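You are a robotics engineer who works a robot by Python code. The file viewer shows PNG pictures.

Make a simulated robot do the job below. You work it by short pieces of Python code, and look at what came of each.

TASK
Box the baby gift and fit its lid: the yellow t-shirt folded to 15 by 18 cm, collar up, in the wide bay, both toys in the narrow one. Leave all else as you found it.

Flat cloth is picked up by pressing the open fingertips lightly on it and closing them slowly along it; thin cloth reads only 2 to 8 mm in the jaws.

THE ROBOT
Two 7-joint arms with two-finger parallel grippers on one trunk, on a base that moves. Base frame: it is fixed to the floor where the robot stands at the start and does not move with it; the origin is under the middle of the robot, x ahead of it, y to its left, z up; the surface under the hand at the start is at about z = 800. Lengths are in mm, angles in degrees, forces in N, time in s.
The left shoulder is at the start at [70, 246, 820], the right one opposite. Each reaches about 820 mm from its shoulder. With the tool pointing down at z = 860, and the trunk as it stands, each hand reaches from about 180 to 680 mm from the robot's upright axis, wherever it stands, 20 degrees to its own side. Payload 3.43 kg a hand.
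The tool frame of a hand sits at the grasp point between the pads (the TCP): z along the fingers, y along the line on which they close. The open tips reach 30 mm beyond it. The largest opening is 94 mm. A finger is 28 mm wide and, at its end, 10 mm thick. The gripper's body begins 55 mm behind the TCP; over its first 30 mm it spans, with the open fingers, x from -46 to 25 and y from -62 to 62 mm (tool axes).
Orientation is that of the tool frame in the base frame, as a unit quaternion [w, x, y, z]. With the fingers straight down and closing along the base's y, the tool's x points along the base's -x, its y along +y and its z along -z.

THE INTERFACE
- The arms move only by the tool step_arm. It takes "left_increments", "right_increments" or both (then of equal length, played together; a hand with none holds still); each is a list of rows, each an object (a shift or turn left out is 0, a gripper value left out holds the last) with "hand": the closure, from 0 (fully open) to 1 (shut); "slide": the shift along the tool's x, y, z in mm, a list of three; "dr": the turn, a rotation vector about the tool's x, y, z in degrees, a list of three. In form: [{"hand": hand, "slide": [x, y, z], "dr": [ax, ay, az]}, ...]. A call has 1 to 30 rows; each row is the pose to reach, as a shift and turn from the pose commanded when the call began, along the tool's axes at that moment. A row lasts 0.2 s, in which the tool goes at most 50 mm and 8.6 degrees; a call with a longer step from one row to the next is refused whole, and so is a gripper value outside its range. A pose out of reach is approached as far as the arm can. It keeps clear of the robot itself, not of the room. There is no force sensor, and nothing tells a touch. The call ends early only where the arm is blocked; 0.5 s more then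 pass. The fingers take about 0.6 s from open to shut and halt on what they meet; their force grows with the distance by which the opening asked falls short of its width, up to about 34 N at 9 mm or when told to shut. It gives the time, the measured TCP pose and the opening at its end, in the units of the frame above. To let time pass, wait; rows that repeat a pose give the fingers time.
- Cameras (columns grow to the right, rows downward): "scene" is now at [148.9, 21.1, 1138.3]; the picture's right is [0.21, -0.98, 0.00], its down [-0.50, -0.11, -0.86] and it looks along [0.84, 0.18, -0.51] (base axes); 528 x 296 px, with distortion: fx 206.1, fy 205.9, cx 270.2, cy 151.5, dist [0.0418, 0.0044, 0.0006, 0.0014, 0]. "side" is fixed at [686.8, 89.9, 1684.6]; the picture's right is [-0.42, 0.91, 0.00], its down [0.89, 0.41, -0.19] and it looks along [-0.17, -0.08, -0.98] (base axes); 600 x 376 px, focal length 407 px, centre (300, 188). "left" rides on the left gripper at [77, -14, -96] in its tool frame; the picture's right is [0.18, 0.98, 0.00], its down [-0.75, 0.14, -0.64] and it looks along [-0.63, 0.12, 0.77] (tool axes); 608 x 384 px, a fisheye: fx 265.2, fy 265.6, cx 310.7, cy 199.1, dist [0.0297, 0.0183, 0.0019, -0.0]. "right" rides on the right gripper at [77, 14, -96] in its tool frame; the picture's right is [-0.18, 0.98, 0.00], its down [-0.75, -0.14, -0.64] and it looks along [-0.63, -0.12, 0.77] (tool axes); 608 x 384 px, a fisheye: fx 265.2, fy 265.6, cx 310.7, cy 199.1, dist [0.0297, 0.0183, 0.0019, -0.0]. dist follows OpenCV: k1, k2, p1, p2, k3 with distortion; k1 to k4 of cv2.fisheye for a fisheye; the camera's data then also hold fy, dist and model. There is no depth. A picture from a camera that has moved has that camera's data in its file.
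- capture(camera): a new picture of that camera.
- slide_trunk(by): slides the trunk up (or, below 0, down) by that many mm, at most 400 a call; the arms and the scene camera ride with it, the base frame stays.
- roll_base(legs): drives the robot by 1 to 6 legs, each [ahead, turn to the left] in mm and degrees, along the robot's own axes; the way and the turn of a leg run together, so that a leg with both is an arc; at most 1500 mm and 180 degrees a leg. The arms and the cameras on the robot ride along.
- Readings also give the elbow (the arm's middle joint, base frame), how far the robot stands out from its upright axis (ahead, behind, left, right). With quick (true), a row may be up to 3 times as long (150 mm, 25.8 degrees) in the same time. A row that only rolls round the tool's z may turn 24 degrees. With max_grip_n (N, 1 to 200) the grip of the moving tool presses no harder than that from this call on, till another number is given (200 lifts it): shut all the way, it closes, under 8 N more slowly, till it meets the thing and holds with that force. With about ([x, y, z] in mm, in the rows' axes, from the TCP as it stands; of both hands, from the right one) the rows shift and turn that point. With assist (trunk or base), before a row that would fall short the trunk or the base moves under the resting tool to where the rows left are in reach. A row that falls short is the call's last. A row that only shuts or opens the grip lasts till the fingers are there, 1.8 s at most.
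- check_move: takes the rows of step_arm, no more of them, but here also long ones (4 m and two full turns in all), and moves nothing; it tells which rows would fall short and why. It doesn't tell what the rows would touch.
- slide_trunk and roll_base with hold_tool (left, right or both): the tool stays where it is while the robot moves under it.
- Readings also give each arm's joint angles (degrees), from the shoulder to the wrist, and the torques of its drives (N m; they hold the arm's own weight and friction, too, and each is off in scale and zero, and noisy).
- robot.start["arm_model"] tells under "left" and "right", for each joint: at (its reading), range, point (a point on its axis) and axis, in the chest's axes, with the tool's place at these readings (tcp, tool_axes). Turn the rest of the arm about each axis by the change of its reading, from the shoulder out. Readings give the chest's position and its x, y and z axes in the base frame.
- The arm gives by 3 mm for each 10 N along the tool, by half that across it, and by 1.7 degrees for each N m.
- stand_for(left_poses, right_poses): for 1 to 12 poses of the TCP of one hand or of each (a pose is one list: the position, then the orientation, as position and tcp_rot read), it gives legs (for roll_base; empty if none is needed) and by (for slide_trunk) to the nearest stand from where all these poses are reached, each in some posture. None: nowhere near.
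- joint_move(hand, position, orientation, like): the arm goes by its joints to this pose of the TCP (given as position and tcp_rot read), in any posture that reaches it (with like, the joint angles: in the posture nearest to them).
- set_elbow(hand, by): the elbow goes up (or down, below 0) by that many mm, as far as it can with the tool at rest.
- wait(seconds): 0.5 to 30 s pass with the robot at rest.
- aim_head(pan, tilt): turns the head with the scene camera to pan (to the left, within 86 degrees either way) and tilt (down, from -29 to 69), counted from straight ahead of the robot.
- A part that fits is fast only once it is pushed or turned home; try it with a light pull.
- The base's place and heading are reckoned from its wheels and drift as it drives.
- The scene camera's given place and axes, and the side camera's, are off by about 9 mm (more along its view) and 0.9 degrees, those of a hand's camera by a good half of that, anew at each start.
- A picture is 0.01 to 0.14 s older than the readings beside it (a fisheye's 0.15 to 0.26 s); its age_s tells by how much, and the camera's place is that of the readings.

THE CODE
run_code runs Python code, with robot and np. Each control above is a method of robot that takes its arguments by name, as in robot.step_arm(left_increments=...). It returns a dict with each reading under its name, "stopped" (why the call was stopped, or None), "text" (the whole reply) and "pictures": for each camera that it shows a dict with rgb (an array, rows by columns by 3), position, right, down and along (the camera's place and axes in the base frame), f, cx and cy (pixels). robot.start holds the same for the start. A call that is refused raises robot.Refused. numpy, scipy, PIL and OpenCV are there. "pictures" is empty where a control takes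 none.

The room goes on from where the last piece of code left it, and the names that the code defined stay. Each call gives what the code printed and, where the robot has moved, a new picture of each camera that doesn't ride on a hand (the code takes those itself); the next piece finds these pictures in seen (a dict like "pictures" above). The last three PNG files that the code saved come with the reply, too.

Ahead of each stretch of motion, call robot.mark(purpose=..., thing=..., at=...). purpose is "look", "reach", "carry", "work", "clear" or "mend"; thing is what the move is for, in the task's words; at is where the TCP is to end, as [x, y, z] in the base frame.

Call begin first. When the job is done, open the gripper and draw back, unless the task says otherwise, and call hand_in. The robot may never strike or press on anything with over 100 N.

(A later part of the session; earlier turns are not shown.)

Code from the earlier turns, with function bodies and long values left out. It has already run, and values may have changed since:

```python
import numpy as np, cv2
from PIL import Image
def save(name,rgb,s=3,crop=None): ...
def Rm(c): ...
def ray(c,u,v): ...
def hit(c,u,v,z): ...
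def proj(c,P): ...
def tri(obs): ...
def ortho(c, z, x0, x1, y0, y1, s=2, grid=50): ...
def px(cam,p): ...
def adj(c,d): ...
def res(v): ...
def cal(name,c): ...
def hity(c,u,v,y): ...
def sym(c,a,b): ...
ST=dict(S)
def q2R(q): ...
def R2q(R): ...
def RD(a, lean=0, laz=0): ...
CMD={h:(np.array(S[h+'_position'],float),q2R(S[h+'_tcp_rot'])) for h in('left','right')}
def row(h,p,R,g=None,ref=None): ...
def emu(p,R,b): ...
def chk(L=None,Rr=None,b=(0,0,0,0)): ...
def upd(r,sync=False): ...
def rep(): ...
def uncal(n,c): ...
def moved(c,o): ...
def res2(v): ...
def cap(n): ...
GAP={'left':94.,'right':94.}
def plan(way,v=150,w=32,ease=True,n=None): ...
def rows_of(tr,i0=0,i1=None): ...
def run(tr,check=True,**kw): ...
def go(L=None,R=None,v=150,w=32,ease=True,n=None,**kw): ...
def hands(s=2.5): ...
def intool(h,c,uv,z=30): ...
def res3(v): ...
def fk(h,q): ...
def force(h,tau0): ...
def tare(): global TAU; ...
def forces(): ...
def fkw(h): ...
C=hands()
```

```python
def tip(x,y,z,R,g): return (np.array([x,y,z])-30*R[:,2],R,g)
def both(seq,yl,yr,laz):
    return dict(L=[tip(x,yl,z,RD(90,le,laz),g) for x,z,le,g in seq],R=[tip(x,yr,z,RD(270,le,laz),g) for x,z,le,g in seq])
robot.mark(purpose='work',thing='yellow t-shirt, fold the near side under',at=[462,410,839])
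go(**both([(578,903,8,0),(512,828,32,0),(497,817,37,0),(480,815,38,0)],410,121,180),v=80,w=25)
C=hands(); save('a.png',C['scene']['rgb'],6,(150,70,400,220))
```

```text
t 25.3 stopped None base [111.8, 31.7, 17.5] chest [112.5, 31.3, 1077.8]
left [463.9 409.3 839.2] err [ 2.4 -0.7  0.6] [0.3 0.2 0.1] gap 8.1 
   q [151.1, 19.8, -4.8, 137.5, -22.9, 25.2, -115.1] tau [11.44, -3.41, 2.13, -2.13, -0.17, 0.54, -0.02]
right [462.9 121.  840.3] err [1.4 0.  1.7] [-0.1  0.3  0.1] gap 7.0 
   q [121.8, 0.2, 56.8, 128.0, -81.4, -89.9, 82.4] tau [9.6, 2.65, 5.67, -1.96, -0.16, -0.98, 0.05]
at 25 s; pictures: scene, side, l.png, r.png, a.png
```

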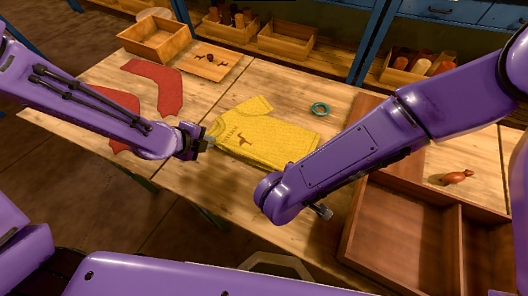

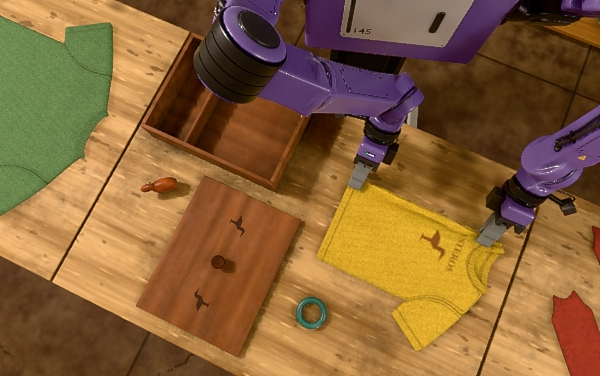

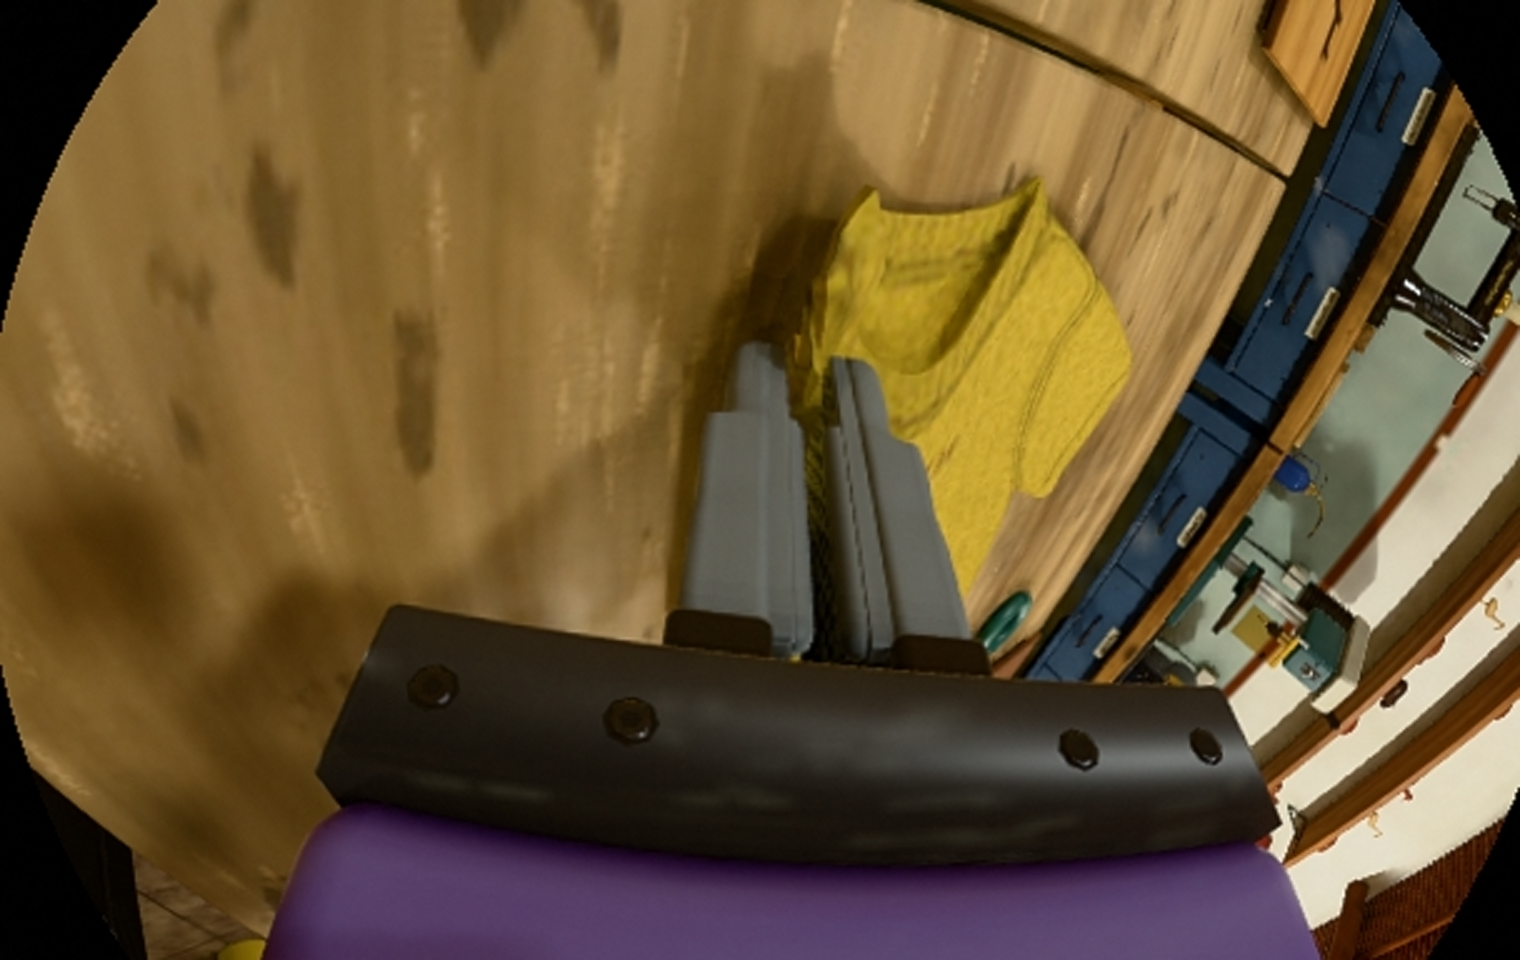

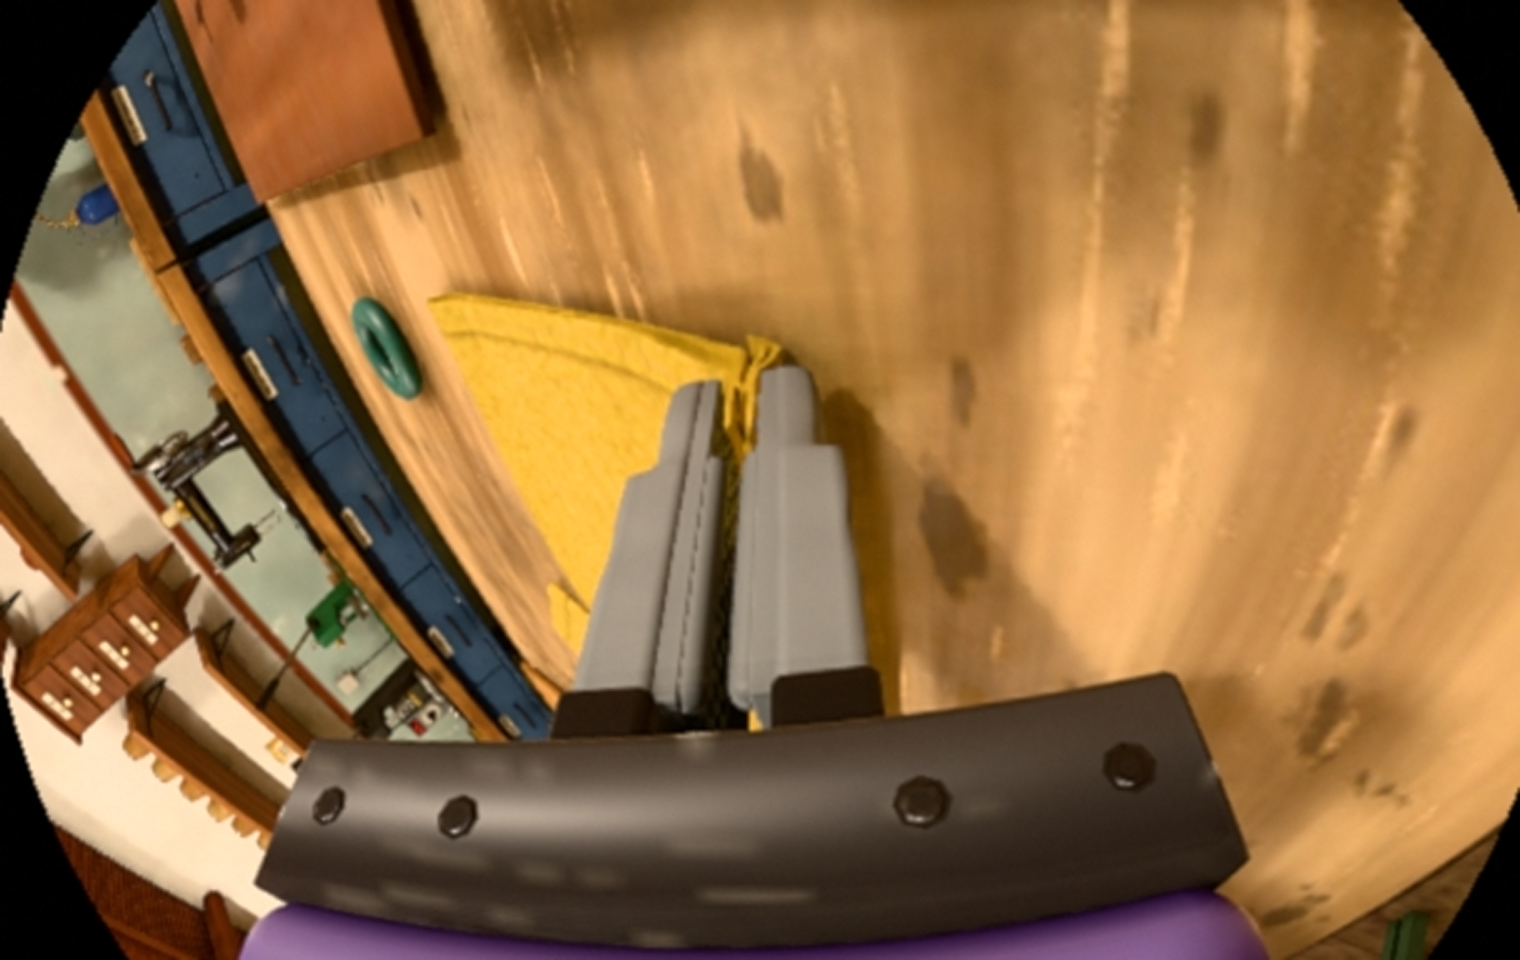

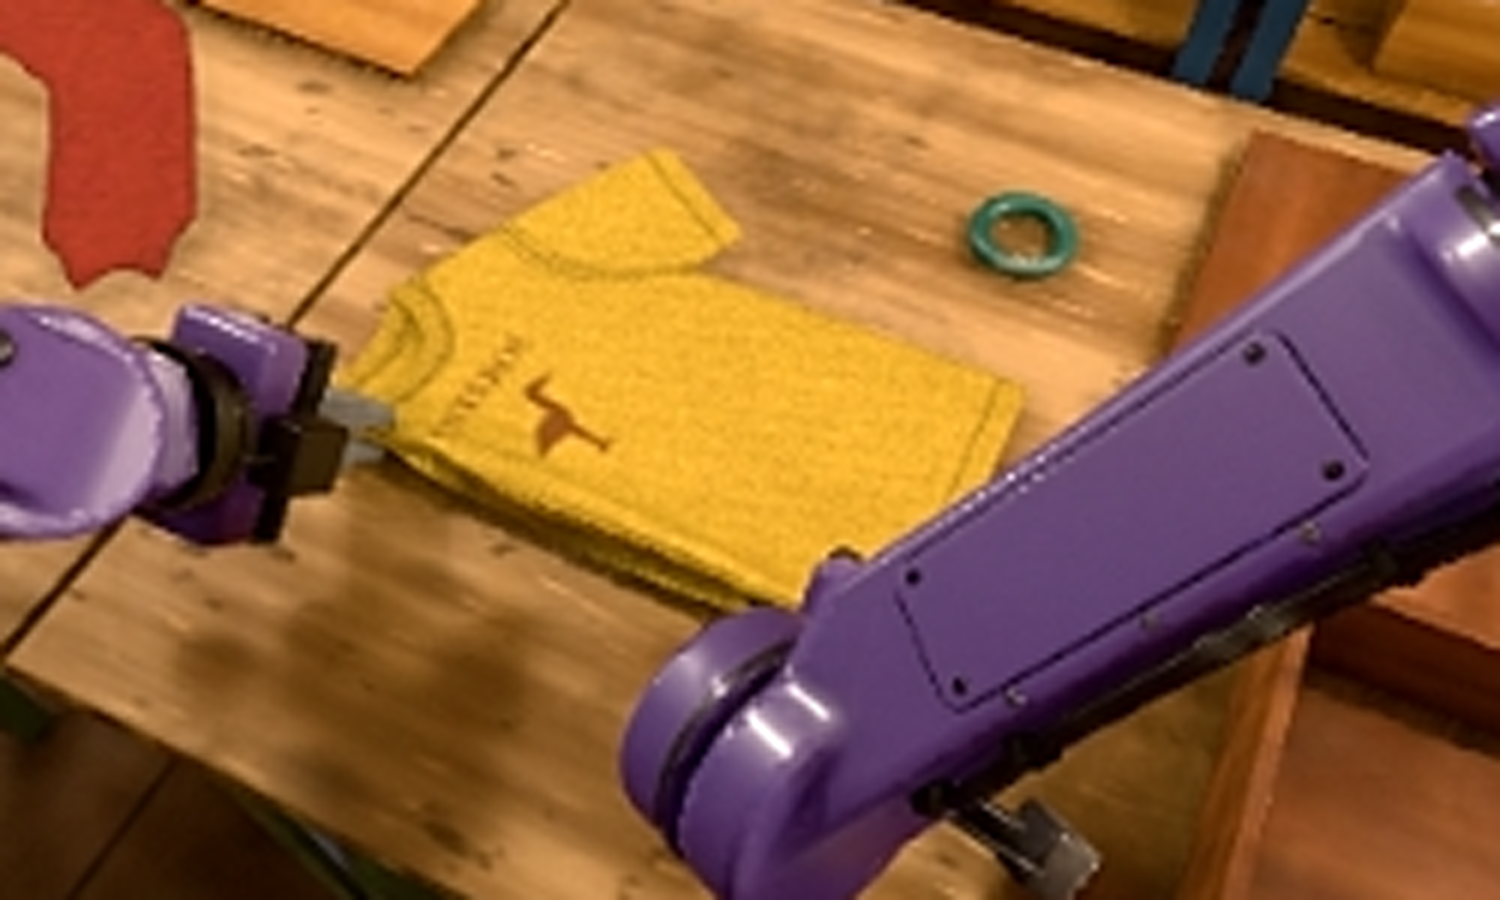

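```python
robot.mark(purpose='clear',thing='yellow t-shirt',at=[430,410,905])
go(**both([(483,818,38,14),(484,820,38,26),(440,832,36,26),(432,878,22,50)],410,121,180),v=70,w=25)
C=hands(); 
def top(c,z=808,box=(380,800,50,520),s=2.6,name='a.png'): Image.fromarray(ortho(c,z,*box,s)).save(name)
top(C['side'])
```

```text
STOP time: 27.2
left_position: [426.3, 409.9, 856.0]
left_tcp_rot: [0.219, 0.672, 0.673, 0.218]
left_finger_gap: 26.8
left_joint angles: [159.4, 21.2, -10.1, 143.8, -24.7, 21.7, -114.6]
left_joint torques: [8.72, -3.8, 2.18, -2.36, -0.1, 0.53, 0.07]
left_elbow: [187.6, 430.3, 1318.9]
left hand out of reach, approached as far as the arm can: row 5 (row 5: joint 4 at its end (1 is at the shoulder); short by 6.0 mm and 1.0 degrees)
right_position: [425.1, 121.5, 859.6]
right_tcp_rot: [-0.215, 0.674, -0.673, 0.214]
right_finger_gap: 26.9
right_joint angles: [124.5, -1.1, 62.9, 130.7, -73.8, -91.3, 84.3]
right_joint torques: [8.15, 3.77, 5.74, -2.78, -0.18, -0.79, -0.05]
right_elbow: [478.7, -78.2, 1230.8]
left joints allow a turn about the tool's z of: [100.0, -360.0]
right joints allow a turn about the tool's z of: [90.0, -270.0]
trunk travel left (down, up): [-658.0, 182.0]
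robot x, y, heading: [111.8, 31.7, 17.5]
stands out: [454.0, 272.0, 422.0, 310.0]
chest position: [111.4, 31.5, 1078.6]
chest axes: [[0.9536, 0.3012, -0.0001], [-0.3012, 0.9536, -0.0001], [0.0, 0.0001, 1.0]]
head pan, tilt: [8.1, 58.1]
t 27.2 stopped None base [111.8, 31.7, 17.5] chest [111.4, 31.5, 1078.6]
left [426.3 409.9 856. ] err [0. 0. 0.] [0. 0. 0.] gap 26.8 
   q [159.4, 21.2, -10.1, 143.8, -24.7, 21.7, -114.6] tau [8.72, -3.8, 2.18, -2.36, -0.1, 0.53, 0.07]
right [425.1 121.5 859.6] err [0. 0. 0.] [0. 0. 0.] gap 26.9 
   q [124.5, -1.1, 62.9, 130.7, -73.8, -91.3, 84.3] tau [8.15, 3.77, 5.74, -2.78, -0.18, -0.79, -0.05]
at 27 s; pictures: scene, side, l.png, r.png, a.png
```

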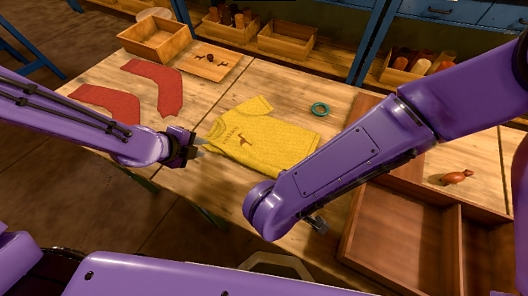

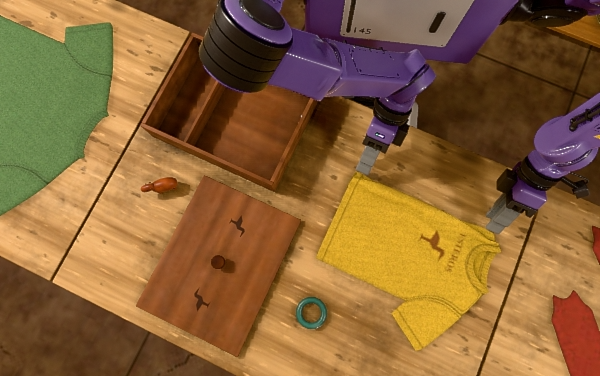

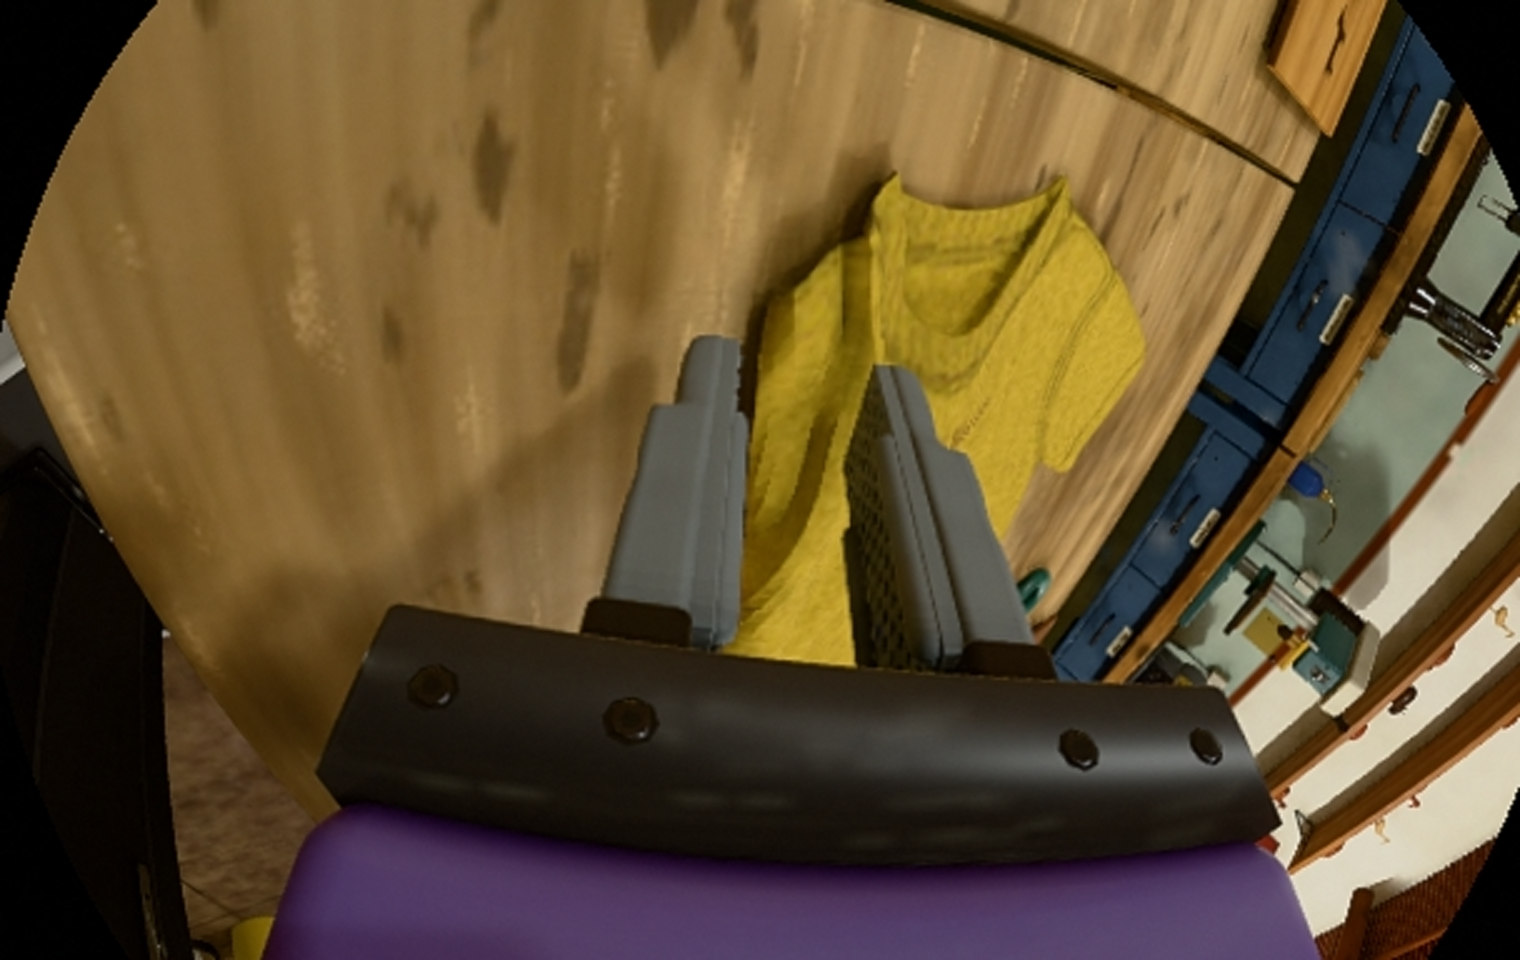

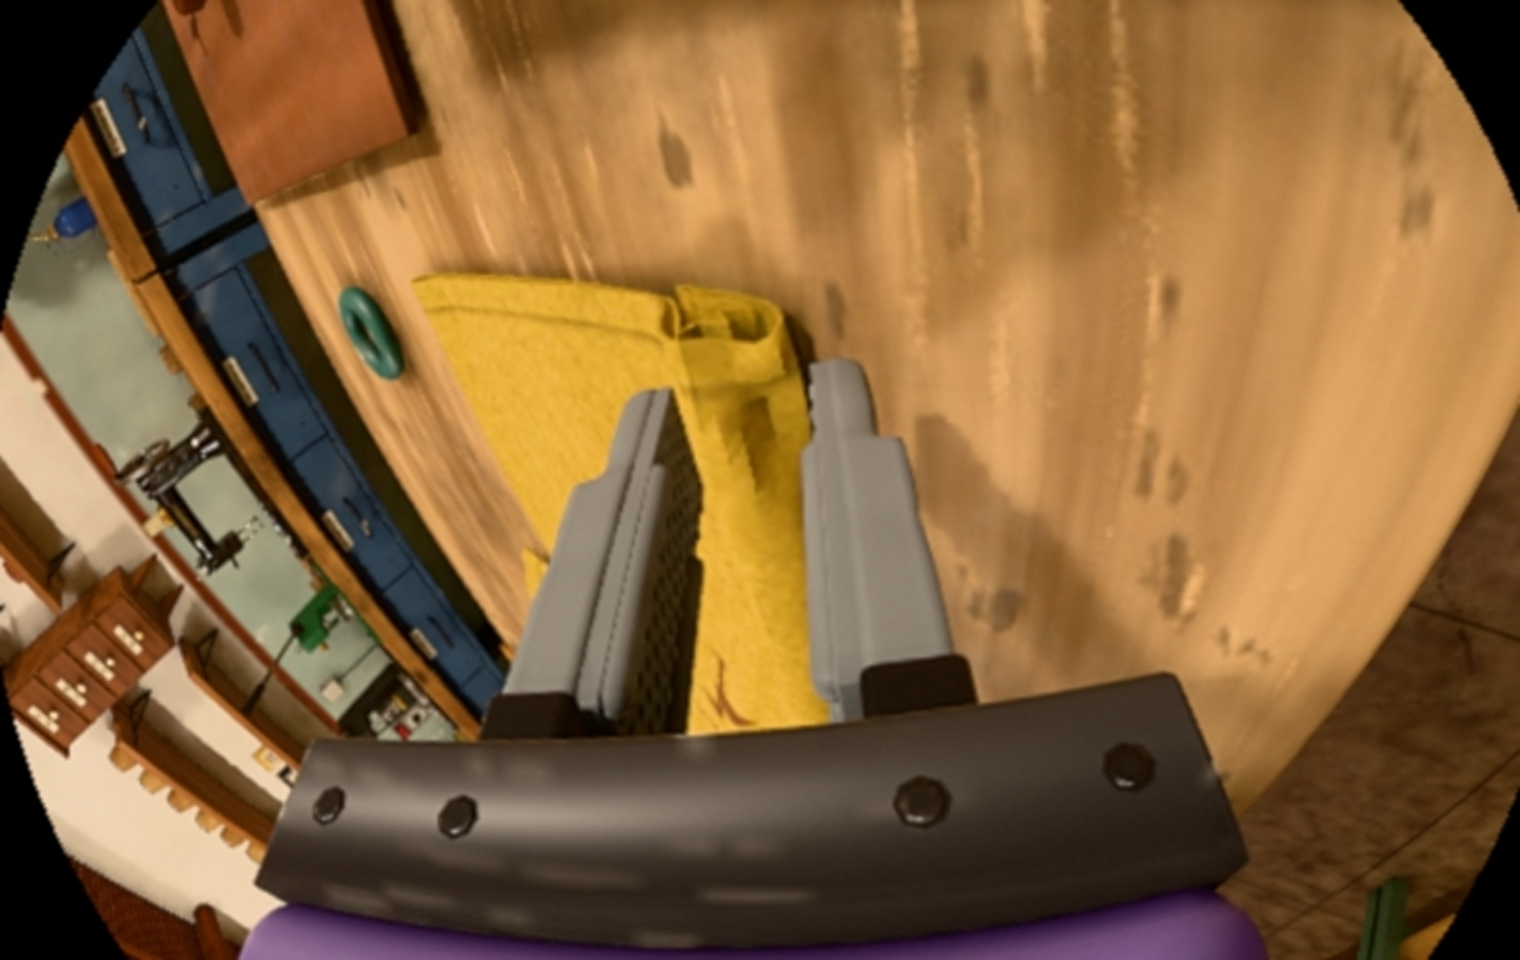

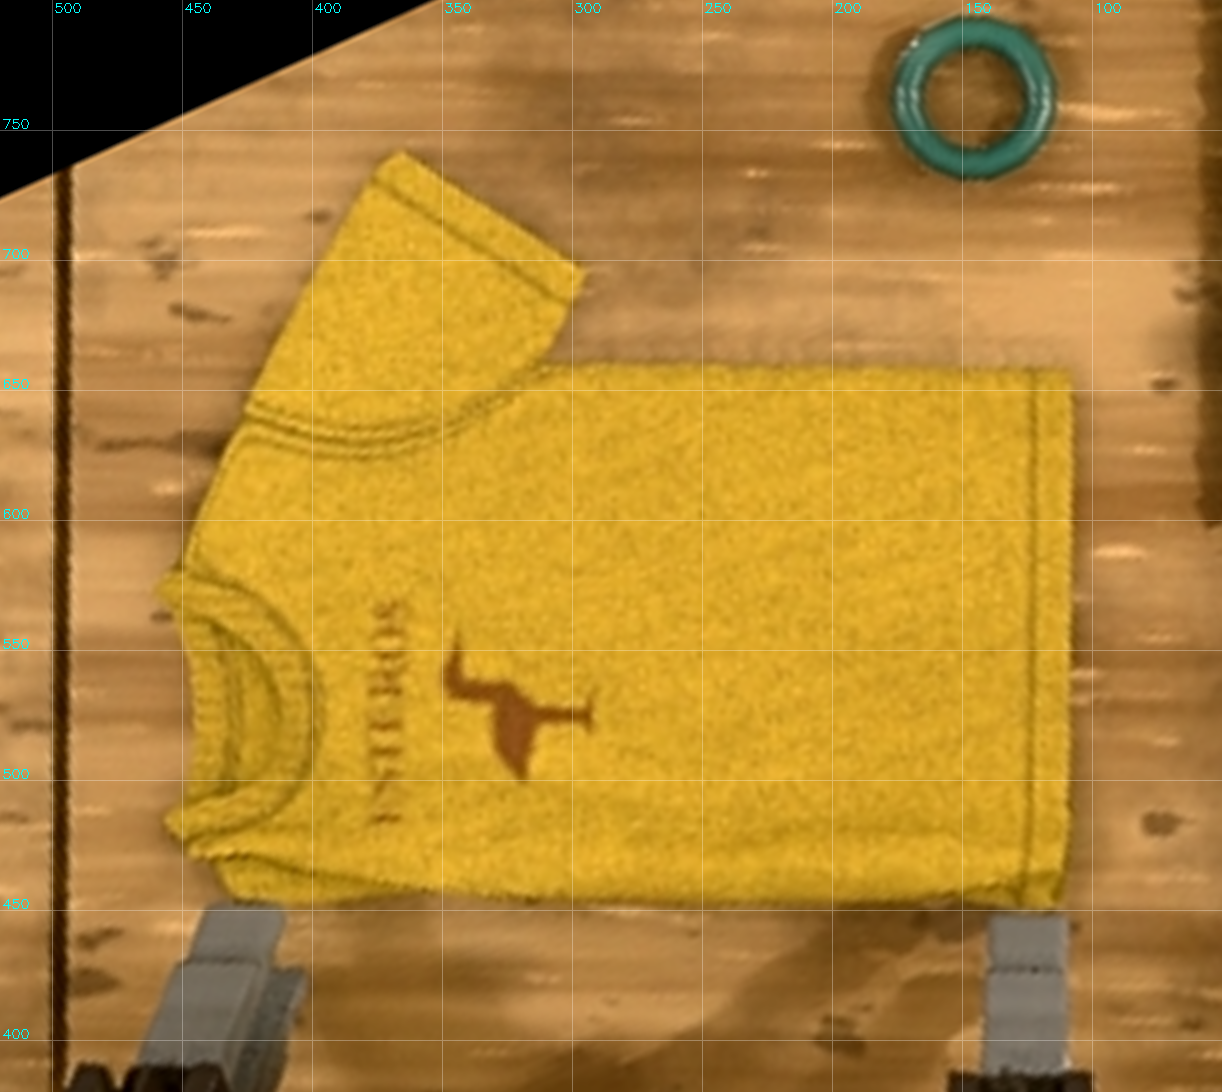

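```python
GAP.update(left=26,right=26)
def test(L=None,R=None):
    kw={}
    if L: kw['left_increments']=[row('left',p,Rr) for p,Rr,g in L]
    if R: kw['right_increments']=[row('right',p,Rr) for p,Rr,g in R]
    try: print(robot.check_move(**kw)['text'])
    except robot.Refused as e: print('REFUSED',e)
for le in (38,30,22):
    print(le,end=' '); test(**both([(470,865,-18,60),(580,850,0,72),(607,803,0,72),(575,803,0,0),(480,913,0,0),(550,830,le-6,0),(574,815,le,0),(612,832,le,0),(625,870,le-15,0)],408,122,0))
```

```text
38 left hand would fall short: row 8, 9 (row 8: the arm is stretched; short by 40.0 mm and 0.0 degrees; another posture of the arm reaches the last pose; with assist the robot looks for a place from which the rows are in reach)
30 left hand would fall short: row 8 (row 8: the arm is stretched; short by 11.0 mm and 0.0 degrees; another posture of the arm reaches the last pose; with assist the robot looks for a place from which the rows are in reach)
22 every row is in reach
at 27 s; pictures: scene, side
```

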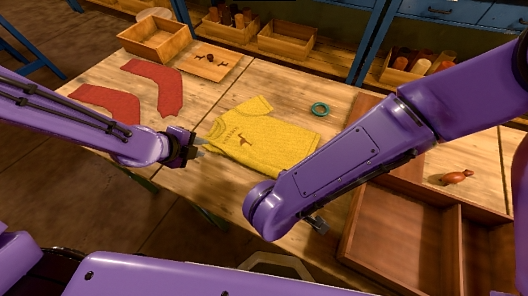

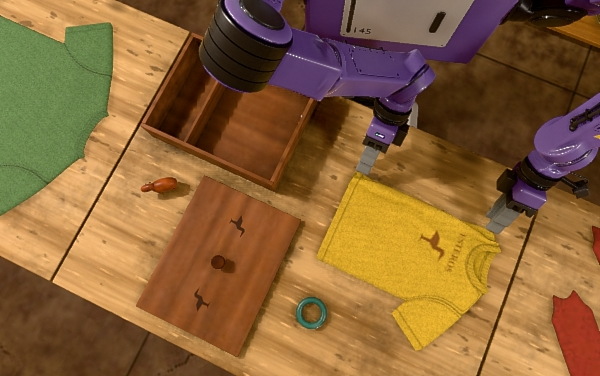

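```python
robot.mark(purpose='reach',thing='yellow t-shirt, far fold line',at=[607,408,833])
go(**both([(475,862,-24,45),(575,850,-2,72),(607,815,0,72)],408,123,0),v=150,w=30)
C=hands(); top(C['side'])
```

```text
t 29.6 stopped None base [111.8, 31.7, 17.5] chest [112.2, 32.0, 1077.5]
left [609.3 409.3 843.8] err [ 2.3  1.3 -1.2] [ 0.2  0.3 -0. ] gap 72.1 
   q [127.2, 1.4, 7.6, 78.6, 6.0, -57.9, -82.4] tau [18.2, 0.09, 1.22, -6.02, -0.12, 0.02, 0.03]
right [606.3 122.2 843.6] err [-0.7 -0.8 -1.4] [-0.4  0.2  0. ] gap 72.0 
   q [102.8, 24.6, 67.7, 94.3, -53.5, -86.8, 18.4] tau [13.35, 0.9, 8.63, -2.1, -0.01, -0.01, -0.05]
at 30 s; pictures: scene, side, l.png, r.png, a.png
```

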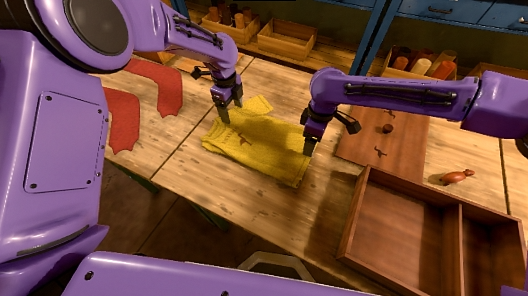

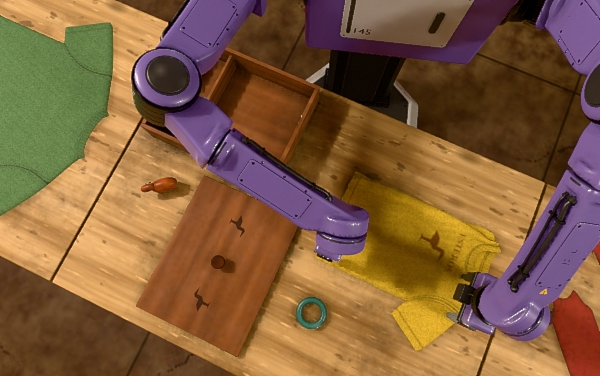

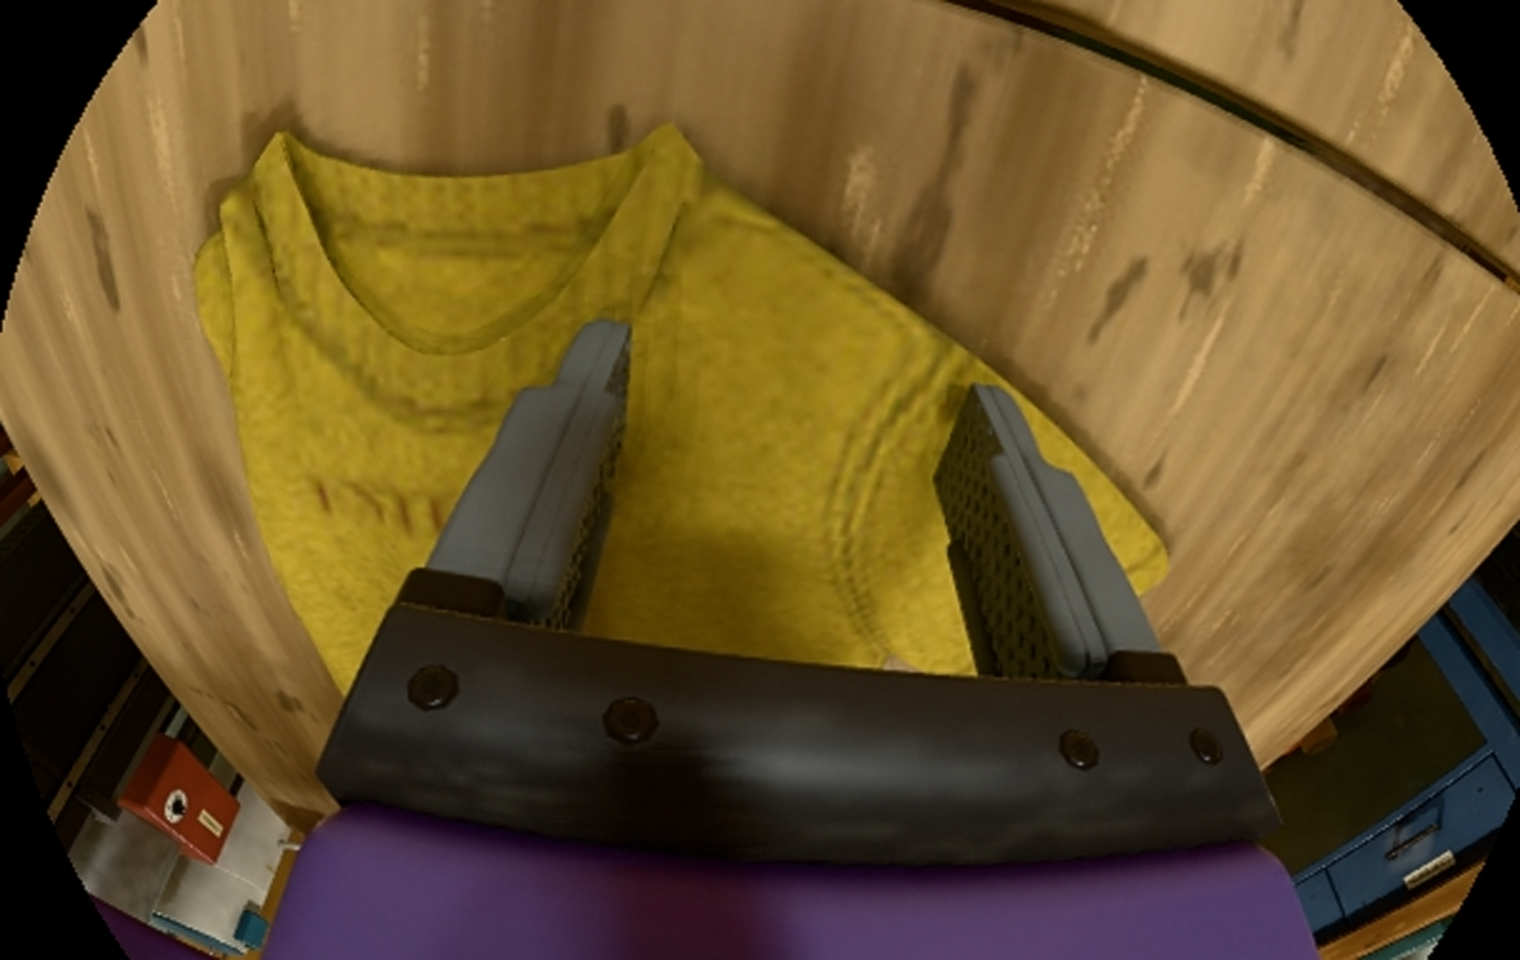

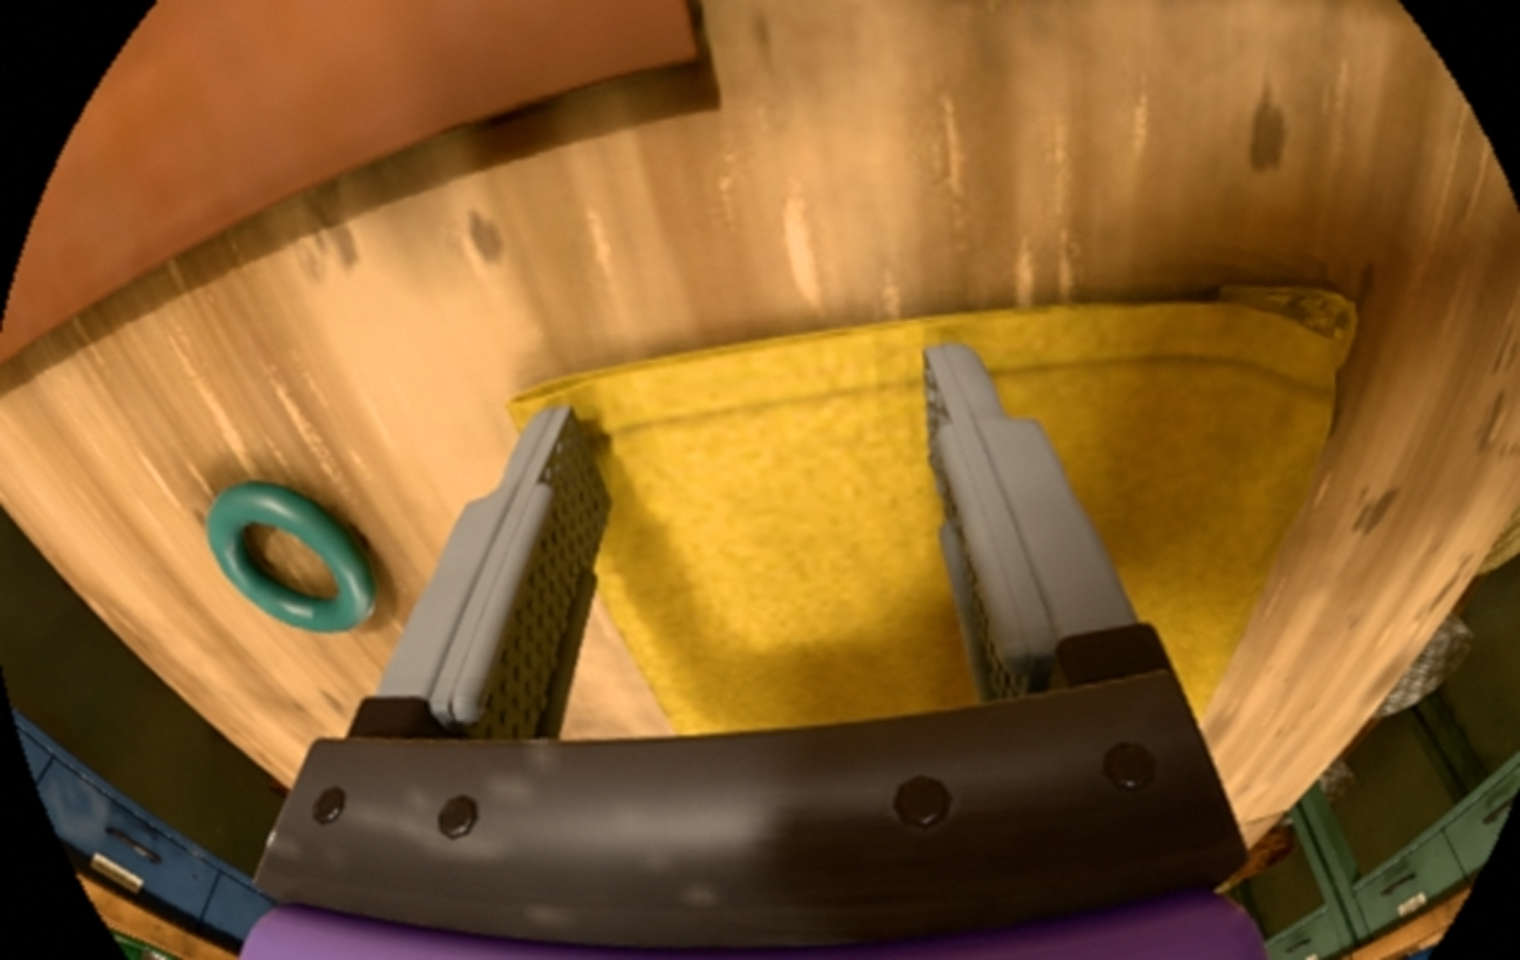

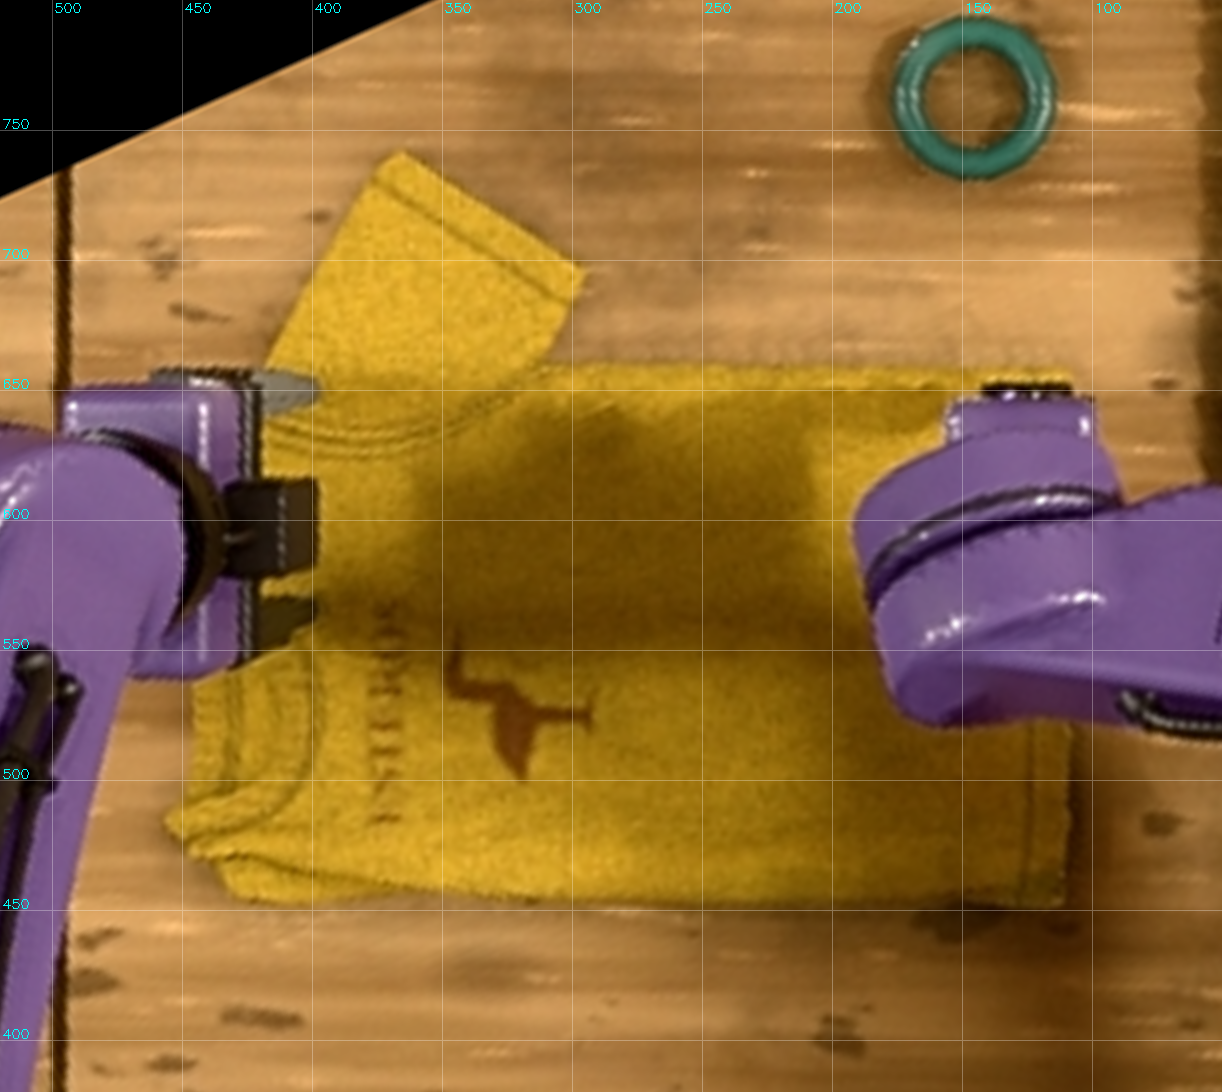

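```python
def syncp():
    for h in('left','right'): CMD[h]=(np.array(ST[h+'_position'],float),CMD[h][1])
syncp(); tare()
go(L=[((607,408,830),RD(90),72)],R=[((606.5,123,829.5),RD(270),72)],v=30); forces()
if all(831<ST[h+'_position'][2]<836 for h in('left','right')):
    robot.mark(purpose='work',thing='yellow t-shirt, pinch the far fold line',at=[573,408,833])
    go(L=[((573,408,830),RD(90),0)],R=[((572.5,123,829.5),RD(270),0)],ease=False,n=12); forces()
C=hands(); save('a.png',C['scene']['rgb'],6,(150,70,400,220))
```

```text
t 30.8 stopped None base [111.8, 31.7, 17.5] chest [111.2, 29.8, 1079.9]
left [606.1 405.9 832.4] err [-0.9 -2.1  2.4] [0.3 0.  0. ] gap 71.6 
   q [126.0, 1.1, 7.4, 79.2, 5.2, -55.4, -82.9] tau [16.22, -0.06, 1.18, -4.08, 0.03, -0.19, 0.1]
right [606.8 123.2 833.6] err [0.3 0.2 4.1] [-0.2  0.1  0. ] gap 72.0 
   q [100.3, 24.5, 68.5, 93.5, -56.0, -86.4, 18.6] tau [10.46, 0.51, 6.38, -1.08, 0.09, -0.15, 0.03]
F {'left': (array([1.7, 1. , 3.3]), 4.6), 'right': (array([1., 1., 6.]), 6.8)}
t 33.7 stopped None base [111.8, 31.7, 17.5] chest [111.5, 29.8, 1079.7]
left [573.4 406.7 832.1] err [ 0.4 -1.3  2.1] [ 0.2 -0.1  0.2] gap 6.8 
   q [131.1, 2.4, 6.6, 89.1, 3.0, -49.6, -84.5] tau [15.42, 0.46, 0.45, -3.55, -0.25, -0.23, -0.01]
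right [573.5 121.8 832.4] err [ 1.  -1.2  2.9] [ 0. -0.  0.] gap 6.7 
   q [102.4, 25.0, 67.1, 100.3, -57.2, -84.2, 23.4] tau [9.94, 0.23, 5.26, 0.6, 0.36, 0.13, 0.1]
F {'left': (array([ 1.8, -0.7,  5.5]), 6.7), 'right': (array([2.7, 0.7, 8.1]), 9.6)}
at 34 s; pictures: scene, side, l.png, r.png, a.png
```

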